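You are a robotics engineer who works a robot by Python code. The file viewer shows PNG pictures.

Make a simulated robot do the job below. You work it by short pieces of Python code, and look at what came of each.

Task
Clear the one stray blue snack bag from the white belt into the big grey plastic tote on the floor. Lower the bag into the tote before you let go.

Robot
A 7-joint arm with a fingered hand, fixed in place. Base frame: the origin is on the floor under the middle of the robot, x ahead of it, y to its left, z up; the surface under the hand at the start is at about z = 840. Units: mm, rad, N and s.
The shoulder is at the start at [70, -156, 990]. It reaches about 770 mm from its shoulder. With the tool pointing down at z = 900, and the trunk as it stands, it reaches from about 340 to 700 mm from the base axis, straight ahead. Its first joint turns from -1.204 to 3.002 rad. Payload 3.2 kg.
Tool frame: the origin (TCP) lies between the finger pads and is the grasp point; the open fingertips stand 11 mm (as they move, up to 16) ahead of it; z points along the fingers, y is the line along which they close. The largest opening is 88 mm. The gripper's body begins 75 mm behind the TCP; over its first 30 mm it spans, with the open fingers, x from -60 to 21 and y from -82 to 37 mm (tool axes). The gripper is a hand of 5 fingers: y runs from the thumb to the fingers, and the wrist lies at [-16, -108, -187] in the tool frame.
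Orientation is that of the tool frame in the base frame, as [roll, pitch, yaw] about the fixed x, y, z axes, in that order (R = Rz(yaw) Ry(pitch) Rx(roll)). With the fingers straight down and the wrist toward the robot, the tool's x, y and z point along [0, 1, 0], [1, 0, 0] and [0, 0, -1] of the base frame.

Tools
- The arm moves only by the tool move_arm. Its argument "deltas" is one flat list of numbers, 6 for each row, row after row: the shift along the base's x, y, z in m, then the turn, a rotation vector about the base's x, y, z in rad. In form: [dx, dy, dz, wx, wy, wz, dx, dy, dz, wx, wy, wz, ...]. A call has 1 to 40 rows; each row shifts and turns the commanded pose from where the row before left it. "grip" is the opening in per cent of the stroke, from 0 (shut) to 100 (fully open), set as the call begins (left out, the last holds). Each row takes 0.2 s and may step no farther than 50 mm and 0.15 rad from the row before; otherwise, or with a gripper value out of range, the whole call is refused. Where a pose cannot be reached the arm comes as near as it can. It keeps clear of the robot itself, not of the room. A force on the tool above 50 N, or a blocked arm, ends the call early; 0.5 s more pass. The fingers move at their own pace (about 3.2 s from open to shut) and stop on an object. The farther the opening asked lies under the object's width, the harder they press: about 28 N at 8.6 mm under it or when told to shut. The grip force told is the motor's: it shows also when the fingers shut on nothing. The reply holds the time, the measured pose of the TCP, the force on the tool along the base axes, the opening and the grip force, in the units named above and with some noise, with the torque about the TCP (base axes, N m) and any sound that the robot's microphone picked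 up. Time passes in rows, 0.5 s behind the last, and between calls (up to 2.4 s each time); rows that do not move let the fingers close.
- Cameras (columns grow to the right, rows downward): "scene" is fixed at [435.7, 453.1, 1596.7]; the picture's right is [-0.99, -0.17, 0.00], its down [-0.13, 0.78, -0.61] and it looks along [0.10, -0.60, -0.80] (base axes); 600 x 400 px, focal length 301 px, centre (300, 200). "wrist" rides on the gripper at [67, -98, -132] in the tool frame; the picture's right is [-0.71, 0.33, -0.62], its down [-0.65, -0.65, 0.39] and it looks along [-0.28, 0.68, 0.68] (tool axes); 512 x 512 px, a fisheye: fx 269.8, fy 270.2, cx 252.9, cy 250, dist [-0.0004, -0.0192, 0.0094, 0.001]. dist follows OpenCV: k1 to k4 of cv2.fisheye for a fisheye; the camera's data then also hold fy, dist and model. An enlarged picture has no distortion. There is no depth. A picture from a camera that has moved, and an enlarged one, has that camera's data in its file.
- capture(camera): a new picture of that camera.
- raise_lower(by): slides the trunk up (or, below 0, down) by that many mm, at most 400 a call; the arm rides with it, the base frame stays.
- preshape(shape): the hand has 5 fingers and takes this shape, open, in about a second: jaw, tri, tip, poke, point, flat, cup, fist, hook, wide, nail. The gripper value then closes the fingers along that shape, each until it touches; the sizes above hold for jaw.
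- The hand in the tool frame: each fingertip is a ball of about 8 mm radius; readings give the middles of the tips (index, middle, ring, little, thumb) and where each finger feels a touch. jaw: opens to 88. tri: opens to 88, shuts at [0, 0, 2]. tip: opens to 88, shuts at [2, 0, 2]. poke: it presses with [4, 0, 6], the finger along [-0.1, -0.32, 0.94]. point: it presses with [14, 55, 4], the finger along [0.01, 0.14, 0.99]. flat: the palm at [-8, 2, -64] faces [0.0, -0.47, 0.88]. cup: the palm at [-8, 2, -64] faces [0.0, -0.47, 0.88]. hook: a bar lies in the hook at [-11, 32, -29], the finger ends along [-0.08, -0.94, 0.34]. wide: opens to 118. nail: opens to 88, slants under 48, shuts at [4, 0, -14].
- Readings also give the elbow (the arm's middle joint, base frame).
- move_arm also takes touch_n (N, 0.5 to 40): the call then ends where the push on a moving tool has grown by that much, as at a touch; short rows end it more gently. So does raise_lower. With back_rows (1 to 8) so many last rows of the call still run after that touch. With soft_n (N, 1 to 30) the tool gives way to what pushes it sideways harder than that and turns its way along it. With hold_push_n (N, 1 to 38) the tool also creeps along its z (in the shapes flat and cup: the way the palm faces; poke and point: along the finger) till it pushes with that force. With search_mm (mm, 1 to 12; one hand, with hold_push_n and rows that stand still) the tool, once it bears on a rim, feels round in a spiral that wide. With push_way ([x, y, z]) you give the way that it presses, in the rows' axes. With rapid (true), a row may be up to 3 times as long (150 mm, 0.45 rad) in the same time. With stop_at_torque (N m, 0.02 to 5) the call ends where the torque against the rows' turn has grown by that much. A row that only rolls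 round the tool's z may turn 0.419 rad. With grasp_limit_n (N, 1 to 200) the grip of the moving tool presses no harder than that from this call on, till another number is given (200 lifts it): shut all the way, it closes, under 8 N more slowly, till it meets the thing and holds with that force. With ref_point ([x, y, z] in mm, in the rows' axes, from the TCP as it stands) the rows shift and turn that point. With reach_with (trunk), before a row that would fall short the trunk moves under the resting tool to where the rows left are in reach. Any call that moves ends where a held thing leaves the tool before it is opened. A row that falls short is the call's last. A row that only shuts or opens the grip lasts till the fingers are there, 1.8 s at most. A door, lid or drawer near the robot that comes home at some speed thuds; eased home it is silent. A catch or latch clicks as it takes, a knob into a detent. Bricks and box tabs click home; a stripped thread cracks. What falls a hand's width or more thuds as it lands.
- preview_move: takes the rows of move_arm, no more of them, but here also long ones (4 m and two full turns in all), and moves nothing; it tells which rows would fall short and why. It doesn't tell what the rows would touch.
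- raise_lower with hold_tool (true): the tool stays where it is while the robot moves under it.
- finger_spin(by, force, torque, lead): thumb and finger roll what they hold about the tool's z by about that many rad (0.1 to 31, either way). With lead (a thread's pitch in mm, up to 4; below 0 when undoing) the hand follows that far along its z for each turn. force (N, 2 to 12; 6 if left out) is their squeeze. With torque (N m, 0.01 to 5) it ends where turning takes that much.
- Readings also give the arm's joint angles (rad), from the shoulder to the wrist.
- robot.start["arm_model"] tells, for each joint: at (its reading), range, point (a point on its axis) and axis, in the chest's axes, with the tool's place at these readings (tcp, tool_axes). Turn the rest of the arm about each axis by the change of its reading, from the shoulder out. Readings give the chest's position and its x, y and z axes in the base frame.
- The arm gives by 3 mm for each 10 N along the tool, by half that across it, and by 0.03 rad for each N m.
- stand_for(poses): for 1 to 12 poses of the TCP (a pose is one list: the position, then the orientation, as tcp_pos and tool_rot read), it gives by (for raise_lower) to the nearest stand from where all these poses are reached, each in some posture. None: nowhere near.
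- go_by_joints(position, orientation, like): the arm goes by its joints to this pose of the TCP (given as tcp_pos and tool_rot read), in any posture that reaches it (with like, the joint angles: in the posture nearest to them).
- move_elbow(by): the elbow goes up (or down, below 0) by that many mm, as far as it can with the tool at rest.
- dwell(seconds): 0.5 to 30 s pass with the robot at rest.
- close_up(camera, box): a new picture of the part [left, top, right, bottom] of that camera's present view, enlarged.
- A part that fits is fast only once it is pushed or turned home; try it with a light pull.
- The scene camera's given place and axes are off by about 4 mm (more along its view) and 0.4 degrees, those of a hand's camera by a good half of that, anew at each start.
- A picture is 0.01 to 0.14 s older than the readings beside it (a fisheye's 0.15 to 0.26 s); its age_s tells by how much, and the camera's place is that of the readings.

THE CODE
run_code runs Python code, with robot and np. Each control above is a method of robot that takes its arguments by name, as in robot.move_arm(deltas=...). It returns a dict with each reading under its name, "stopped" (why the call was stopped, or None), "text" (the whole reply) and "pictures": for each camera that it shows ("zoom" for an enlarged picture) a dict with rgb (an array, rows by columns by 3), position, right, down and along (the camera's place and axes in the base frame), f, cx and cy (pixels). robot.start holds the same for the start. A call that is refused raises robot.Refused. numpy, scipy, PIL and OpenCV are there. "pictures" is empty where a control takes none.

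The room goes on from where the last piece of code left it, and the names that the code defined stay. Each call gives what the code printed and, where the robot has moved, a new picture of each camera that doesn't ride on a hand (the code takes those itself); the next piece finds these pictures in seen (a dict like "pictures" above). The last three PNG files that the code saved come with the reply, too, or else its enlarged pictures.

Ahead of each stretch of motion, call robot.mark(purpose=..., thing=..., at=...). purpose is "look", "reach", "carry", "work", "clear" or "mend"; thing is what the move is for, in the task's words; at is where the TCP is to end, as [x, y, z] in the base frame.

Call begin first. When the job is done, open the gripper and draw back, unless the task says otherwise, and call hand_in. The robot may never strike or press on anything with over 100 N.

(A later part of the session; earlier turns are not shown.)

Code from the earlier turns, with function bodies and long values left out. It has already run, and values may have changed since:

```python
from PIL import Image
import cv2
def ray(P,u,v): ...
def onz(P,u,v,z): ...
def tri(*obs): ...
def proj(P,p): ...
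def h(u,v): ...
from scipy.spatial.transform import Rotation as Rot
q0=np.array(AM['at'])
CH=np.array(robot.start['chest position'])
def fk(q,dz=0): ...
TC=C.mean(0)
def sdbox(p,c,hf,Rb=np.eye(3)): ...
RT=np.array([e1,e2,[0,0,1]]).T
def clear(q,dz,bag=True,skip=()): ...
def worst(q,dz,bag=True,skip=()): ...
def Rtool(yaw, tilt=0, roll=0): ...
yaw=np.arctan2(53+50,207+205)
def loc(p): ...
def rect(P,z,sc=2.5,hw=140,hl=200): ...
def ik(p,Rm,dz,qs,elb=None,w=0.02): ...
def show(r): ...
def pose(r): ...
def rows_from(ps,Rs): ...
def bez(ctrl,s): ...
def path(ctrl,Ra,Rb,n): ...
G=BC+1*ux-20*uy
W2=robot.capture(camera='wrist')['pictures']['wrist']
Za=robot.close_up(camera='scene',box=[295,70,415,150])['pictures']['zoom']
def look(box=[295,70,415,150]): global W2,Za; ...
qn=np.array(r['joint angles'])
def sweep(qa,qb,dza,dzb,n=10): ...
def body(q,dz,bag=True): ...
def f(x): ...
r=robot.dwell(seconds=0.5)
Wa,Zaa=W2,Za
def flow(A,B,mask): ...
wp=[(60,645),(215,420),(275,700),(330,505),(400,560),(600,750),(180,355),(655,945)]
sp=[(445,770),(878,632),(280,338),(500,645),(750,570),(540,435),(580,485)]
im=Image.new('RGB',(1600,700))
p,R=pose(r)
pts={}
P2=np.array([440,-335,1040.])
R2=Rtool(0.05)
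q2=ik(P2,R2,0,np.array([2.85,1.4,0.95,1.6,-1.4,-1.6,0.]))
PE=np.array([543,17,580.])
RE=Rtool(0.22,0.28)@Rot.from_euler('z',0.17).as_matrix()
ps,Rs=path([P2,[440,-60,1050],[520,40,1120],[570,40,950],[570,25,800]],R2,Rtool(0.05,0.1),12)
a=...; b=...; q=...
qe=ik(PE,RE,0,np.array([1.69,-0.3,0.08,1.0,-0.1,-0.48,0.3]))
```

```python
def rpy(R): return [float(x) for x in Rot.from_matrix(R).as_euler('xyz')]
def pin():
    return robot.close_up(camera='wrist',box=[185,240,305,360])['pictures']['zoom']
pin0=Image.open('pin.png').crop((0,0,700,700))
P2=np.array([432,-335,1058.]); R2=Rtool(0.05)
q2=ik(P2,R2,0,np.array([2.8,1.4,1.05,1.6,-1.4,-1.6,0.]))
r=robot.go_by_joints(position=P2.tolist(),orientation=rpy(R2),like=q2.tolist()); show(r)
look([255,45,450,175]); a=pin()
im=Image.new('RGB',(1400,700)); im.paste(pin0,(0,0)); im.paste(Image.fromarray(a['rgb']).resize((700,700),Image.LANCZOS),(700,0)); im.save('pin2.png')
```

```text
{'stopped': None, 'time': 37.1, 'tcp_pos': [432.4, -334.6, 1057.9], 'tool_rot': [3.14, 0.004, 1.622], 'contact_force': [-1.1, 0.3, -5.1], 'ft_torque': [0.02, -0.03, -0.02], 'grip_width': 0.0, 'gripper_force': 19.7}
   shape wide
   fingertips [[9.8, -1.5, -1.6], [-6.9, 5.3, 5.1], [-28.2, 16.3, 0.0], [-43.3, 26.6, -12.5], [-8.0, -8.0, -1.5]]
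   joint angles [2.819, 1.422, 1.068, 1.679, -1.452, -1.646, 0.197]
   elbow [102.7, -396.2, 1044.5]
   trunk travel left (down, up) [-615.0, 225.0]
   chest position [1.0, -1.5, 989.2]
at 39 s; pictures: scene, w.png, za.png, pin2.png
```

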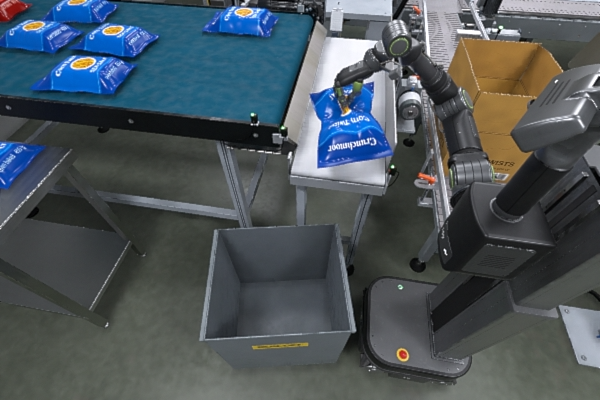

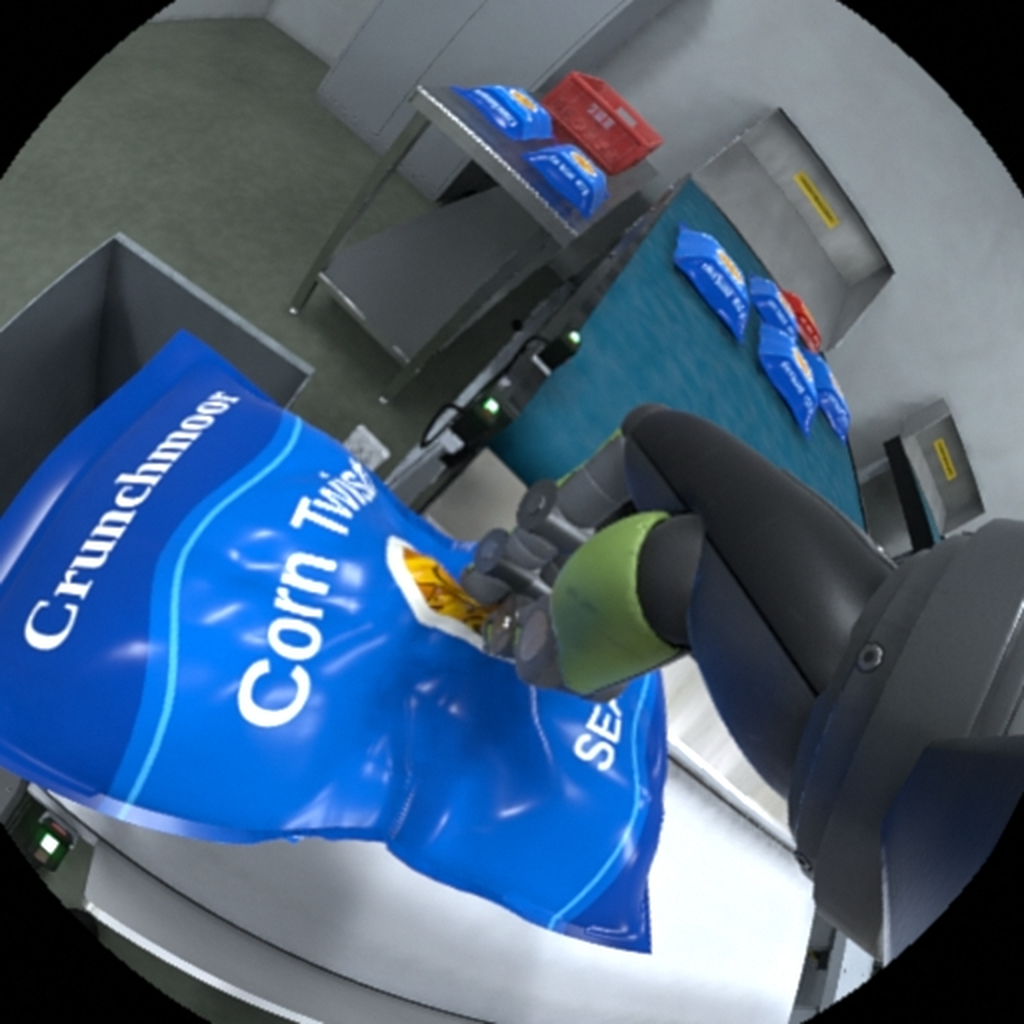

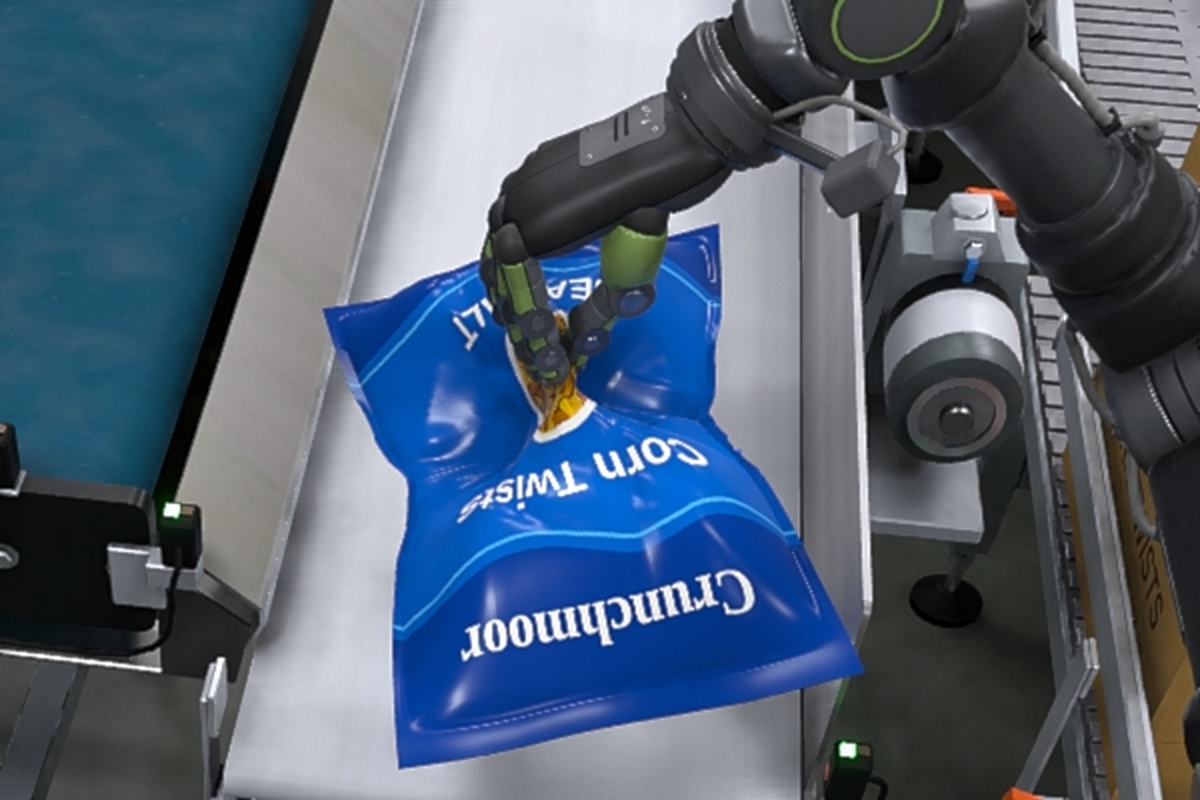

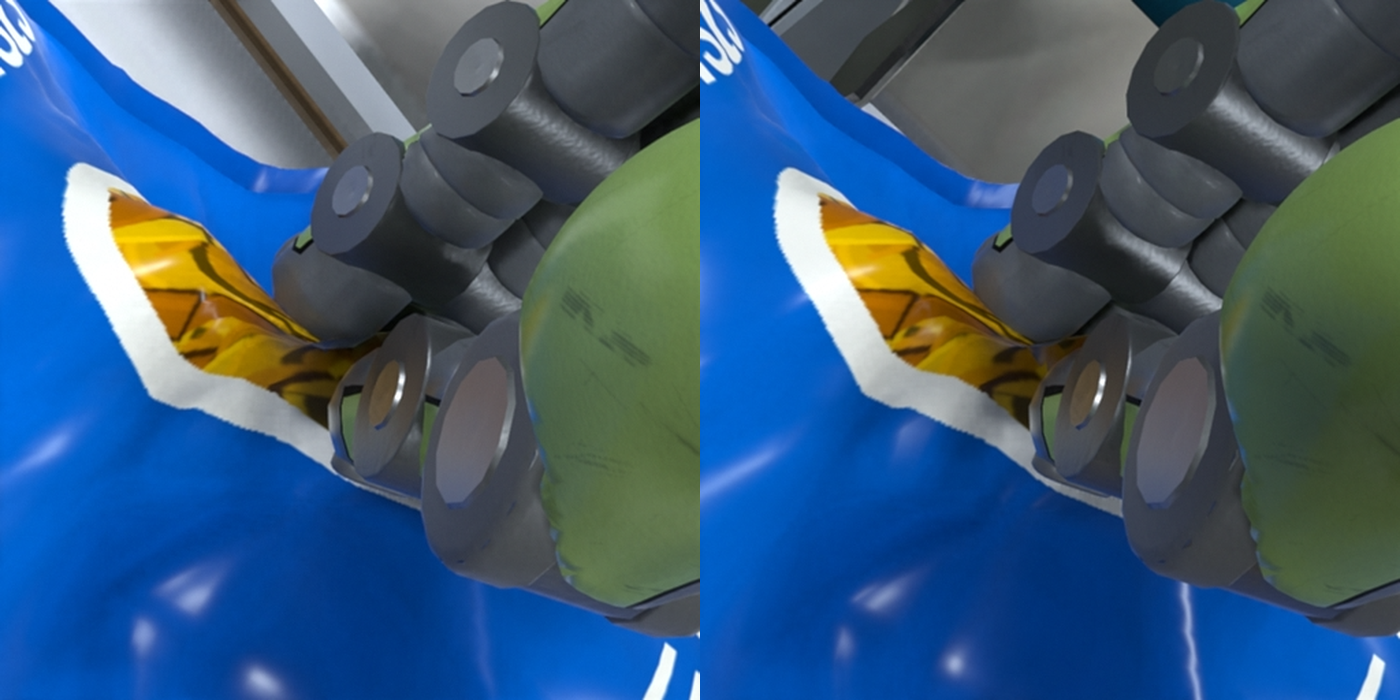

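```python
P3=np.array([572,25,770.]); R3=Rtool(0.05,0.1)
ps,Rs=path([P2,[432,-60,1070],[520,45,1110],[572,40,950],P3],R2,R3,21)
print(np.linalg.norm(np.diff(ps,axis=0),axis=1).max())
t=robot.preview_move(deltas=rows_from(ps,Rs))['text']; print(t)
assert 'every row is in reach' in t
r=robot.move_arm(deltas=rows_from(ps,Rs)); show(r)
look([160,130,520,370])
qn=np.array(r['joint angles']); dzn=r['chest position'][2]-CH[2]
PE=np.array([543,15,560.]); RE=Rtool(0.22,0.28)@Rot.from_euler('z',0.17).as_matrix()
for j2,j3 in ((-0.15,0.3),(-0.22,0.2)):
    qe=ik(PE,RE,dzn,np.array([1.69,j2,j3,1.04,-0.6,-0.35,0.8])); print(qe.round(2)); sweep(qn,qe,dzn,dzn,6); sweep(qe,qe,dzn,-310,5)
```

```text
44.99798151730932
every row is in reach
fingertips at the last pose, as now bent (base frame): [[571.0, 34.0, 772.0], [577.0, 18.0, 764.0], [589.0, -2.0, 769.0], [601.0, -17.0, 779.0], [564.0, 18.0, 772.0]]
{'stopped': None, 'time': 47.7, 'tcp_pos': [571.4, 24.1, 771.6], 'tool_rot': [-3.046, 0.003, 1.621], 'contact_force': [-1.2, 0.4, -4.5], 'ft_torque': [0.02, -0.05, -0.01], 'grip_width': 0.0, 'gripper_force': 19.4}
   shape wide
   fingertips [[8.2, 0.3, -2.9], [-6.3, 6.1, 5.9], [-28.7, 15.8, -0.9], [-43.3, 26.6, -12.5], [-6.3, -8.5, 0.6]]
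   joint angles [2.009, 0.312, 0.937, 1.503, -1.642, -0.874, 1.204]
   elbow [296.9, -209.5, 1078.9]
   joints allow a turn about the tool's z of [1.222, -1.571]
   trunk travel left (down, up) [-615.0, 225.0]
   chest position [1.8, -1.2, 989.0]
[ 1.72 -0.31  0.13  1.08 -0.69 -0.35  0.86]
0.0 [570.  24. 772.] elb [ 297. -212. 1078.] rot [-0.    0.1   0.05] (50, 'belt', 'bag') (69, 'rail', 'elbow')
0.17 [552.  22. 712.] elb [ 306. -189. 1065.] rot [-0.02  0.22  0.05] (45, 'left', 'bag') (73, 'rail', 'elbow')
0.33 [537.  17. 663.] elb [ 312. -166. 1052.] rot [-0.03  0.3   0.05] (26, 'left', 'bag') (80, 'rail', 'elbow')
0.5 [528.  12. 624.] elb [ 315. -143. 1038.] rot [-0.04  0.35  0.03] (25, 'left', 'bag') (91, 'rail', 'elbow')
0.67 [526.   8. 594.] elb [ 315. -121. 1024.] rot [-0.05  0.36  0.03] (28, 'left', 'bag') (102, 'rail', 'upper')
0.83 [531.   8. 573.] elb [ 312.  -99. 1010.] rot [-0.05  0.33  0.03] (26, 'left', 'bag') (113, 'rail', 'upper')
1.0 [543.  15. 560.] elb [307. -78. 997.] rot [-0.05  0.27  0.05] (22, 'left', 'bag') (123, 'sensor', 'upper')
0.0 [543.  15. 560.] elb [307. -78. 997.] rot [-0.05  0.27  0.05] (22, 'left', 'bag') (123, 'sensor', 'upper')
0.2 [543.  15. 498.] elb [307. -78. 935.] rot [-0.05  0.27  0.05] (22, 'left', 'bag') (89, 'sensor', 'upper')
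0.4 [543.  15. 436.] elb [307. -78. 873.] rot [-0.05  0.27  0.05] (22, 'left', 'bag') (61, 'belt', 'elbow')
0.6 [543.  15. 374.] elb [307. -78. 811.] rot [-0.05  0.27  0.05] (22, 'left', 'bag') (51, 'belt', 'upper')
0.8 [543.  15. 312.] elb [307. -78. 749.] rot [-0.05  0.27  0.05] (22, 'left', 'bag') (51, 'near', 'fore2')
1.0 [543.  15. 250.] elb [307. -78. 687.] rot [-0.05  0.27  0.05] (15, 'near', 'fore2') (15, 'near', 'fore2')
[ 1.72 -0.32  0.12  1.08 -0.64 -0.35  0.84]
0.0 [570.  24. 772.] elb [ 297. -212. 1078.] rot [-0.    0.1   0.05] (50, 'belt', 'bag') (69, 'rail', 'elbow')
0.17 [550.  22. 711.] elb [ 306. -188. 1065.] rot [-0.02  0.22  0.05] (44, 'left', 'bag') (73, 'rail', 'elbow')
0.33 [535.  17. 662.] elb [ 312. -165. 1052.] rot [-0.03  0.31  0.05] (26, 'left', 'bag') (81, 'rail', 'elbow')
0.5 [525.  11. 622.] elb [ 315. -142. 1038.] rot [-0.04  0.36  0.03] (24, 'left', 'bag') (92, 'rail', 'elbow')
0.67 [524.   7. 593.] elb [ 314. -119. 1024.] rot [-0.05  0.36  0.03] (28, 'left', 'bag') (103, 'rail', 'upper')
0.83 [530.   7. 572.] elb [ 312.  -97. 1010.] rot [-0.06  0.33  0.03] (26, 'left', 'bag') (114, 'rail', 'upper')
1.0 [543.  15. 560.] elb [306. -75. 997.] rot [-0.05  0.27  0.05] (22, 'left', 'bag') (125, 'sensor', 'upper')
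0.0 [543.  15. 560.] elb [306. -75. 997.] rot [-0.05  0.27  0.05] (22, 'left', 'bag') (125, 'sensor', 'upper')
0.2 [543.  15. 498.] elb [306. -75. 935.] rot [-0.05  0.27  0.05] (22, 'left', 'bag') (91, 'sensor', 'upper')
0.4 [543.  15. 436.] elb [306. -75. 873.] rot [-0.05  0.27  0.05] (22, 'left', 'bag') (63, 'belt', 'elbow')
0.6 [543.  15. 374.] elb [306. -75. 811.] rot [-0.05  0.27  0.05] (22, 'left', 'bag') (53, 'belt', 'upper')
0.8 [543.  15. 312.] elb [306. -75. 749.] rot [-0.05  0.27  0.05] (22, 'left', 'bag') (51, 'near', 'fore2')
1.0 [543.  15. 250.] elb [306. -75. 687.] rot [-0.05  0.27  0.05] (15, 'near', 'fore2') (15, 'near', 'fore2')
at 49 s; pictures: scene, w.png, za.png
```

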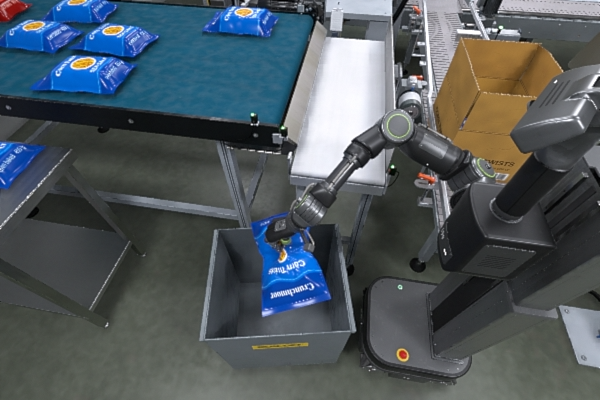

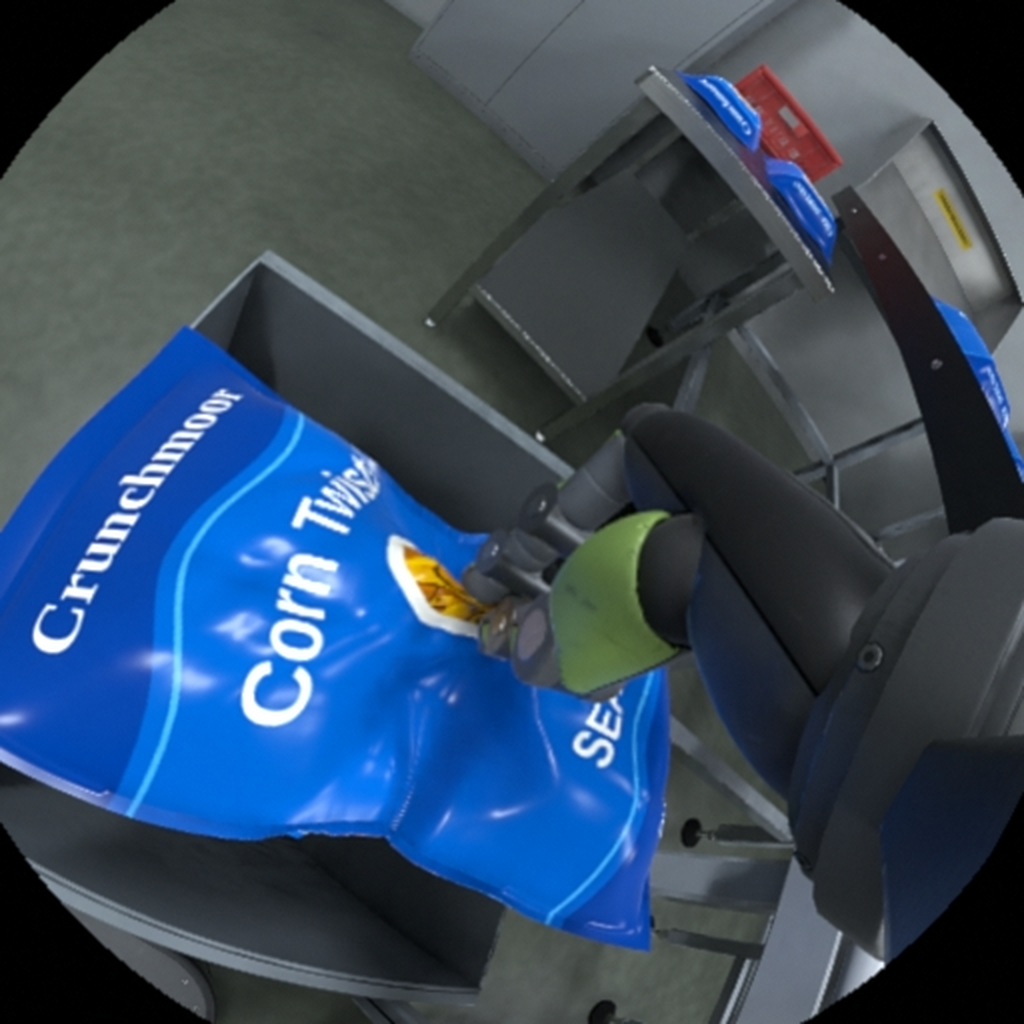

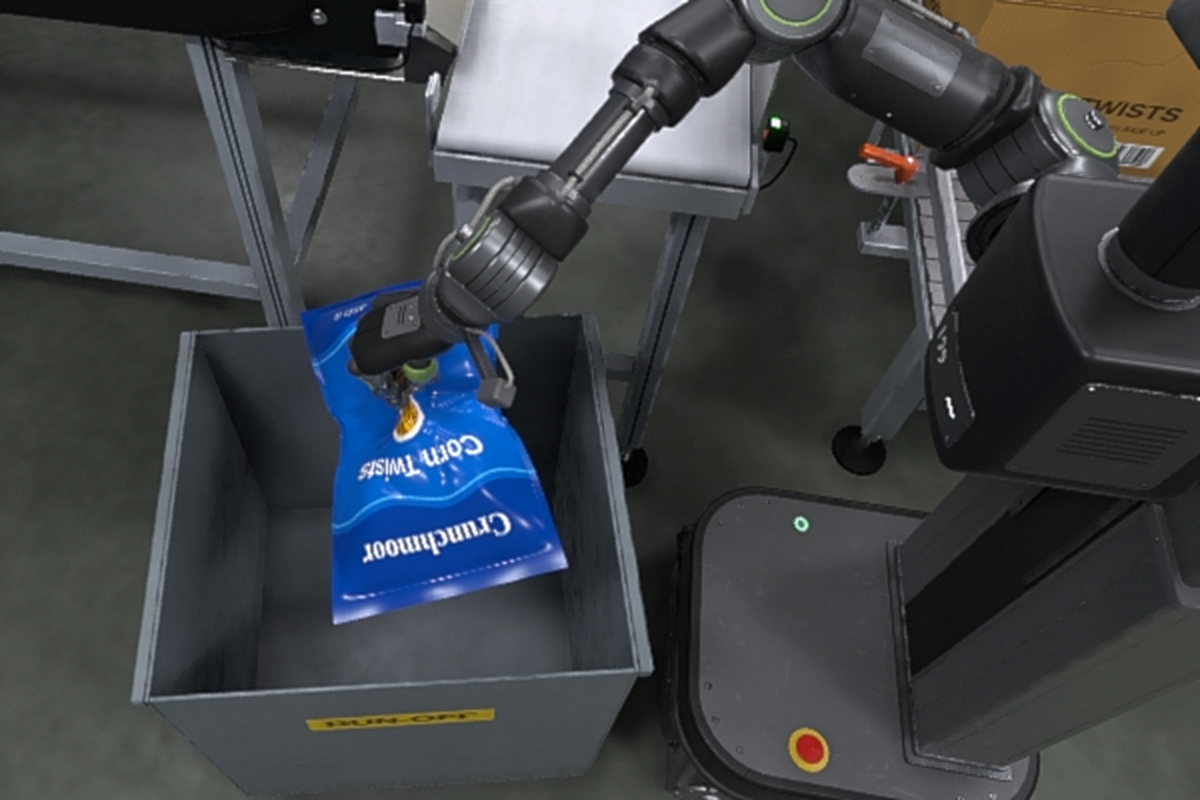

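```python
p,R=pose(r)
def tl(x): return ((np.array(x)-TC)@RT).round()
for nm,a,b in [('near+x',(334,624),(186,325)),('line-x',(536,473),(132,815)),('line+x',(334,527),(303,417)),('C',(512,520),(50,655)),('tote',(133,701),(268,251))]:
    x,e=tri((Za,*h(*a)),(W2,*h(*b))); print(nm,x,e,tl(x))
for zz in (660,690,720,750): print(zz,tl(onz(Za,*h(568,567),zz)),tl(onz(Za,*h(303,312),zz)),tl(onz(W2,*h(648,949),zz)))
x,e=tri((Za,*h(583,315)),(W2,*h(478,988))); print('inner corner',x,e,tl(x))
print([tl(onz(W2,*h(*u),552)) for u in [(40,867),(200,937),(350,977),(478,988),(505,905)]])
```

```text
near+x [605.9 206.5 672.2] [9.0, 9.0] [ 54. 174. 120.]
line-x [441.5  70.7 738.6] [4.5, 4.5] [-136.   78.  187.]
line+x [621.  124.3 677.6] [2.9, 2.9] [ 50.  91. 126.]
C [459.7 118.1 741.6] [6.8, 6.8] [-108.  120.  190.]
tote [792.2 282.6 553.4] [0.3, 0.3] [252. 207.   1.]
660 [-169.  137.  108.] [  92. -161.  108.] [-163. -265.  108.]
690 [-166.  147.  138.] [  87. -142.  138.] [-155. -223.  138.]
720 [-162.  157.  168.] [  82. -122.  168.] [-146. -181.  168.]
750 [-159.  167.  198.] [  77. -102.  198.] [-138. -139.  198.]
inner corner [ 408.2 -230.4  554.7] [1.0, 1.0] [-235. -209.    3.]
[array([-239.,  116.,    0.]), array([-238.,    8.,    0.]), array([-239., -101.,    0.]), array([-236., -212.,    0.]), array([-156., -212.,    0.])]
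at 49 s; pictures: none, as the robot has not moved
```

```python
_b2=body
def body(q,dz,bag=True):
    L,r_,n=_b2(q,dz,bag); idx=[i for i,k in enumerate(n) if k=='fore2']
    for i,s in zip(idx,np.linspace(0,190,11)): r_[i]=48 if s<100 else 31
    return L,r_,n
PE=np.array([543,14,548.]); RE=Rtool(0.22,0.33)@Rot.from_euler('z',0.18).as_matrix()
qe=ik(PE,RE,dzn,np.array([1.69,-0.1,0.38,1.04,-0.7,-0.35,0.8])); print(qe.round(2))
assert min(worst(qn+(qe-qn)*s,dzn)[0] for s in np.linspace(0,1,12))>12
r=robot.go_by_joints(position=PE.tolist(),orientation=rpy(RE),like=qe.tolist()); show(r)
qa=np.array(r['joint angles']); dza=r['chest position'][2]-CH[2]
by=0
while by>-340 and worst(qa,dza+by-5,False)[0]>=17: by-=5
print(by); sweep(qa,qa,dza,dza+by,5)
if r['stopped'] is None and r['contact_force'][2]<-3 and by<-200:
    r=robot.raise_lower(by=by); show(r)
look([160,130,520,370])
```

```text
[ 1.63 -0.24  0.23  0.96 -0.78 -0.47  0.84]
{'stopped': None, 'time': 54.0, 'tcp_pos': [542.9, 14.8, 548.9], 'tool_rot': [-2.817, 0.056, 1.621], 'contact_force': [-0.6, 0.2, -5.2], 'ft_torque': [0.05, -0.07, 0.01], 'grip_width': 0.0, 'gripper_force': 20.0}
   shape wide
   fingertips [[7.6, -1.6, -1.6], [-6.6, 7.1, 6.2], [-28.1, 16.9, -0.7], [-43.3, 26.6, -12.5], [-9.4, -8.2, -0.5]]
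   joint angles [1.637, -0.241, 0.234, 0.979, -0.796, -0.464, 0.848]
   elbow [309.9, -91.9, 977.3]
   trunk travel left (down, up) [-615.0, 225.0]
   chest position [1.9, -0.7, 988.7]
-300
0.0 [542.  14. 549.] elb [311. -91. 978.] rot [-0.07  0.32  0.04] (23, 'left', 'bag') (111, 'rail', 'upper')
0.2 [542.  14. 489.] elb [311. -91. 918.] rot [-0.07  0.32  0.04] (23, 'left', 'bag') (68, 'belt', 'elbow')
0.4 [542.  14. 429.] elb [311. -91. 858.] rot [-0.07  0.32  0.04] (23, 'left', 'bag') (44, 'belt', 'elbow')
0.6 [542.  14. 369.] elb [311. -91. 798.] rot [-0.07  0.32  0.04] (23, 'left', 'bag') (40, 'belt', 'upper')
0.8 [542.  14. 309.] elb [311. -91. 738.] rot [-0.07  0.32  0.04] (23, 'left', 'bag') (41, 'belt', 'upper')
1.0 [542.  14. 249.] elb [311. -91. 678.] rot [-0.07  0.32  0.04] (19, 'near', 'fore1') (19, 'near', 'fore1')
{'stopped': None, 'time': 58.5, 'tcp_pos': [542.6, 15.5, 249.7], 'tool_rot': [-2.817, 0.056, 1.621], 'contact_force': [0.2, 0.8, -4.4], 'ft_torque': [0.0, -0.07, 0.04], 'grip_width': 0.0, 'gripper_force': 19.8}
   shape wide
   fingertips [[9.6, 2.2, -1.2], [-7.9, 4.9, 4.8], [-27.2, 11.9, 0.0], [-43.3, 26.6, -12.5], [-3.4, -10.1, -0.3]]
   joint angles [1.651, -0.239, 0.236, 0.993, -0.798, -0.464, 0.852]
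   elbow [309.2, -92.6, 680.2]
   trunk travel left (down, up) [-315.0, 525.0]
   chest position [1.2, 0.1, 687.1]
at 60 s; pictures: scene, w.png, za.png
```

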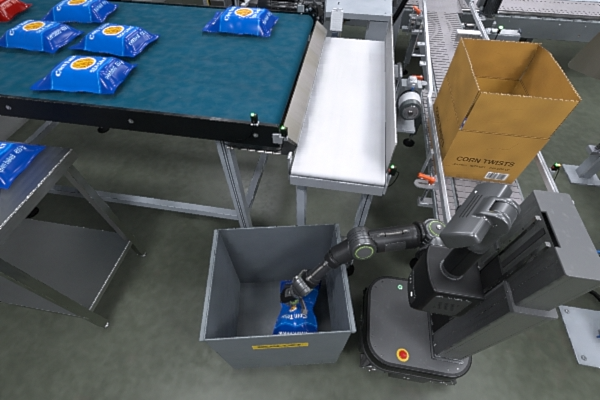

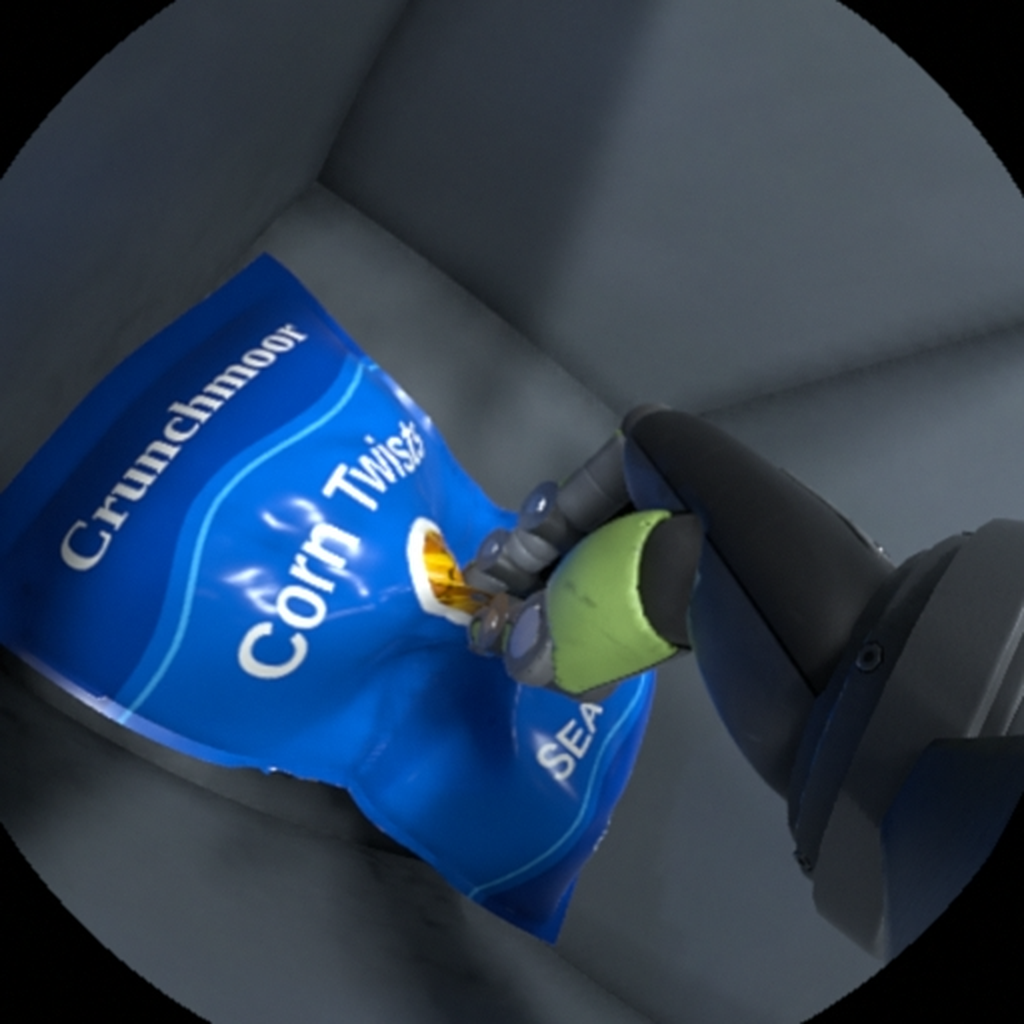

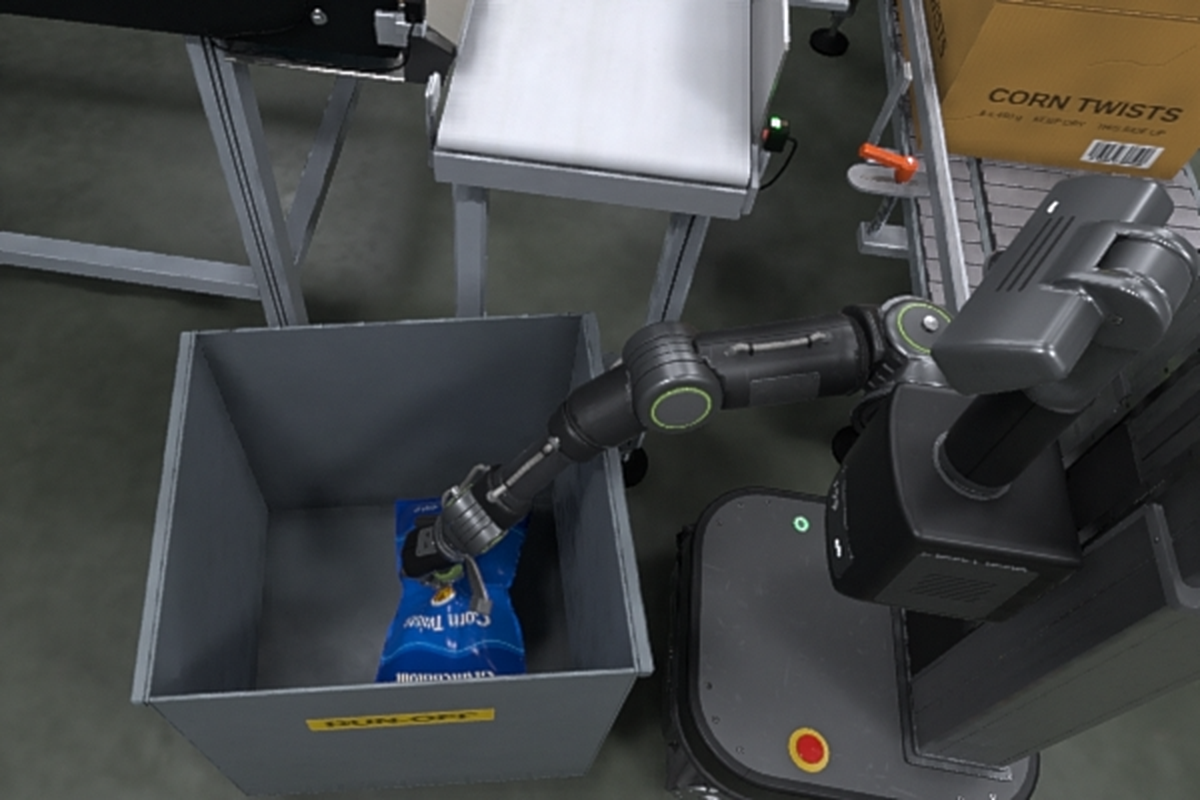

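```python
for nm,a,b in [('line-x',(523,652),(124,720)),('line+x',(382,655),(365,365)),('waist',(510,592),(346,788)),('C',(489,620),(270,678)),('ring',(436,605),(420,520)),('floor',(270,511),(650,428))]:
    x,e=tri((Za,*h(*a)),(W2,*h(*b))); print(nm,x,e,tl(x))
for zz in (0,10,20,40): print(zz,tl(onz(W2,*h(318,180),zz)),tl(onz(Za,*h(270,511),zz)))
qa=np.array(r['joint angles']); dza=r['chest position'][2]-CH[2]
p,R,P,A=fk(qa,dza); print(p.round(),P[3].round())
for s in range(120,240,15):
    x=tl(P[5]-A[4]*s); print(s,x,round(np.hypot(x[0]+238,x[2]-2)))
```

```text
line-x [423.3  78.8 198.3] [1.3, 1.3] [-152.   90. -354.]
line+x [614.6 102.5 147. ] [0.3, 0.3] [  39.   71. -405.]
waist [455.    7.3 218.5] [4.7, 4.7] [-137.   13. -334.]
C [473.9  48.1 207.6] [1.4, 1.4] [-110.   49. -344.]
ring [547.1  47.7 231. ] [1.0, 1.0] [ -39.   32. -321.]
floor [ 852.7 -112.9   41.4] [4.6, 4.6] [ 224. -192. -511.]
0 [ 241.  204. -552.] [ 234. -205. -552.]
10 [ 233.  201. -542.] [ 232. -201. -542.]
20 [ 225.  198. -532.] [ 230. -196. -532.]
40 [ 208.  192. -512.] [ 226. -188. -512.]
[542.  13. 250.] [311. -92. 679.]
120 [-167.  -20.    3.] 71
135 [-176.  -23.   15.] 63
150 [-185.  -26.   26.] 58
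165 [-194.  -29.   38.] 57
180 [-203.  -31.   49.] 59
195 [-212.  -34.   61.] 64
210 [-221.  -37.   73.] 73
225 [-230.  -40.   84.] 82
at 60 s; pictures: none, as the robot has not moved
```

```python
robot.mark(purpose='clear',thing='blue snack bag',at=[543.,15.,650.])
r=robot.move_arm(deltas=[0]*6,grip=100); show(r)
Wr=robot.capture(camera='wrist')['pictures']['wrist']; Image.fromarray(Wr['rgb']).save('rel.png')
if r['contact_force'][2]>-2.2 and r['grip_width']>30:
    r=robot.raise_lower(by=400); show(r)
look([160,130,520,370])
```

```text
{'stopped': None, 'time': 62.4, 'tcp_pos': [542.6, 13.7, 248.0], 'tool_rot': [-2.813, 0.06, 1.623], 'contact_force': [0.8, 0.4, 0.5], 'ft_torque': [0.0, -0.01, 0.02], 'grip_width': 117.8, 'gripper_force': 0.1}
   mean force [0.11, 0.02, -0.77]
   shape wide
   fingertips [[8.4, 64.7, -10.9], [-10.1, 66.0, -5.6], [-27.8, 65.9, -10.8], [-48.1, 57.5, -29.3], [-0.3, -68.0, -4.3]]
   joint angles [1.639, -0.237, 0.239, 0.979, -0.798, -0.469, 0.845]
   elbow [310.9, -90.0, 676.0]
   joints allow a turn about the tool's z of [0.524, -0.873]
   trunk travel left (down, up) [-315.0, 525.0]
   chest position [0.8, 0.1, 687.2]
{'stopped': None, 'time': 68.0, 'tcp_pos': [544.3, 14.1, 647.3], 'tool_rot': [-2.813, 0.06, 1.623], 'contact_force': [-0.8, 0.1, 0.1], 'ft_torque': [-0.04, -0.01, -0.03], 'grip_width': 117.8, 'gripper_force': 0.0}
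   shape wide
   fingertips [[8.4, 64.7, -10.9], [-10.1, 66.0, -5.6], [-27.8, 65.9, -10.8], [-48.1, 57.5, -29.3], [-0.3, -68.0, -4.3]]
   joint angles [1.628, -0.234, 0.241, 0.965, -0.801, -0.475, 0.841]
   elbow [310.4, -89.2, 1073.2]
   trunk travel left (down, up) [-715.0, 125.0]
   chest position [1.0, 1.0, 1088.5]
at 68 s; pictures: scene, rel.png, w.png, za.png
```

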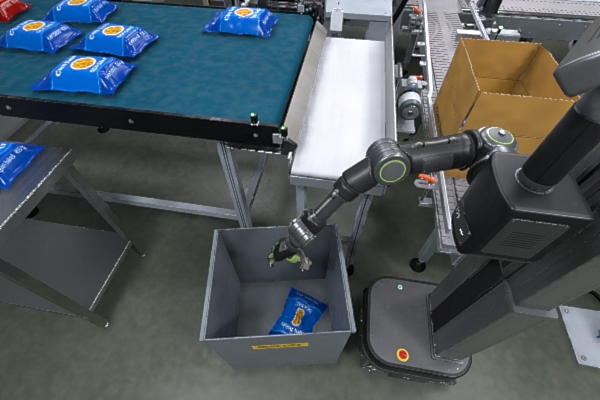

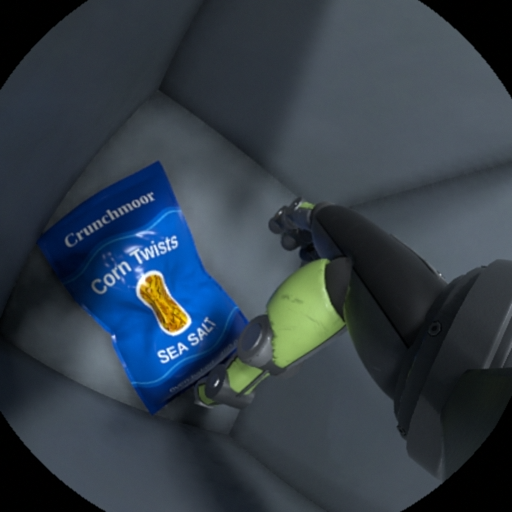

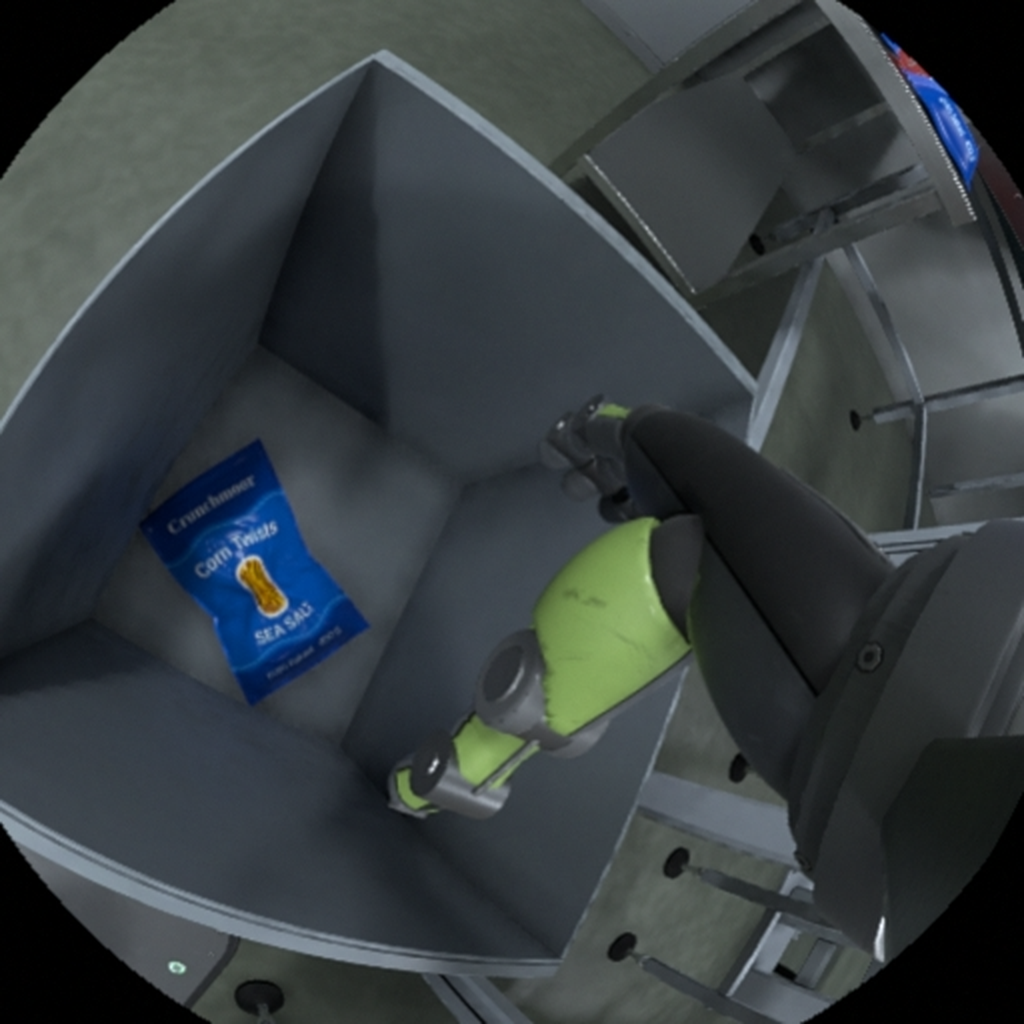

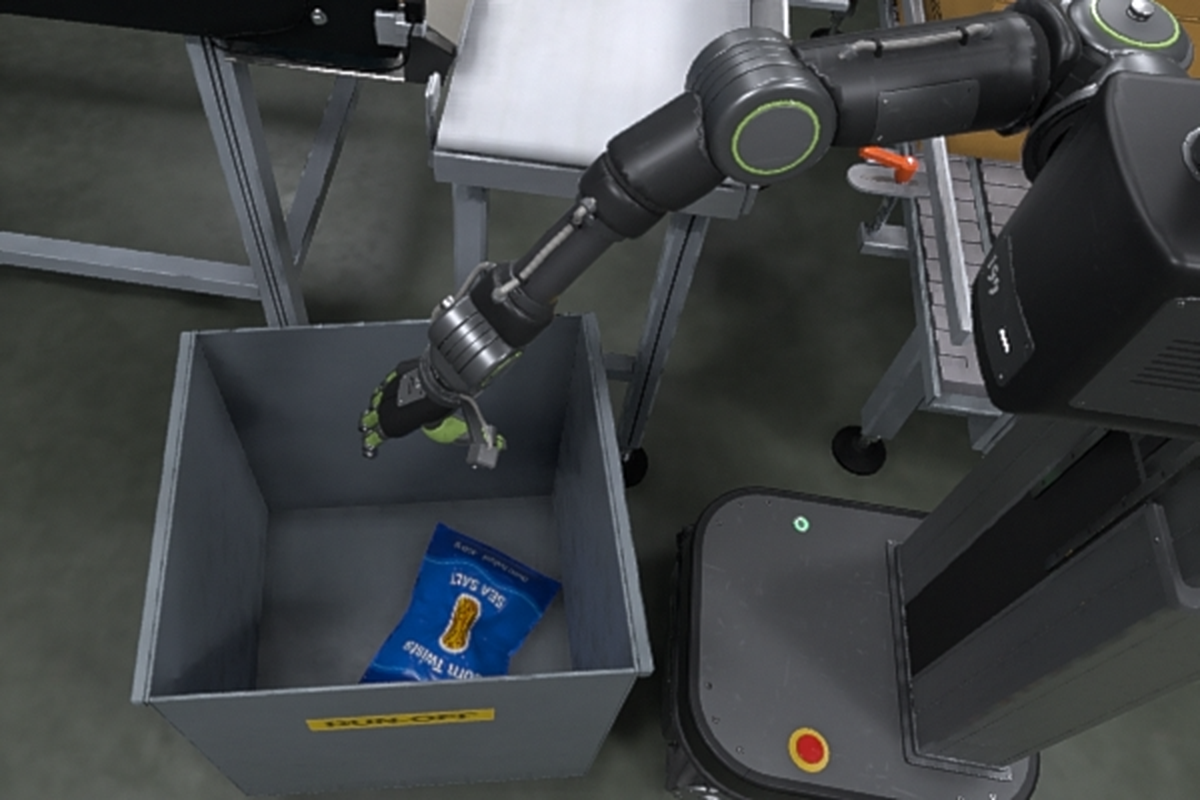

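Request:
hand_in()

```text
Handed in.
```

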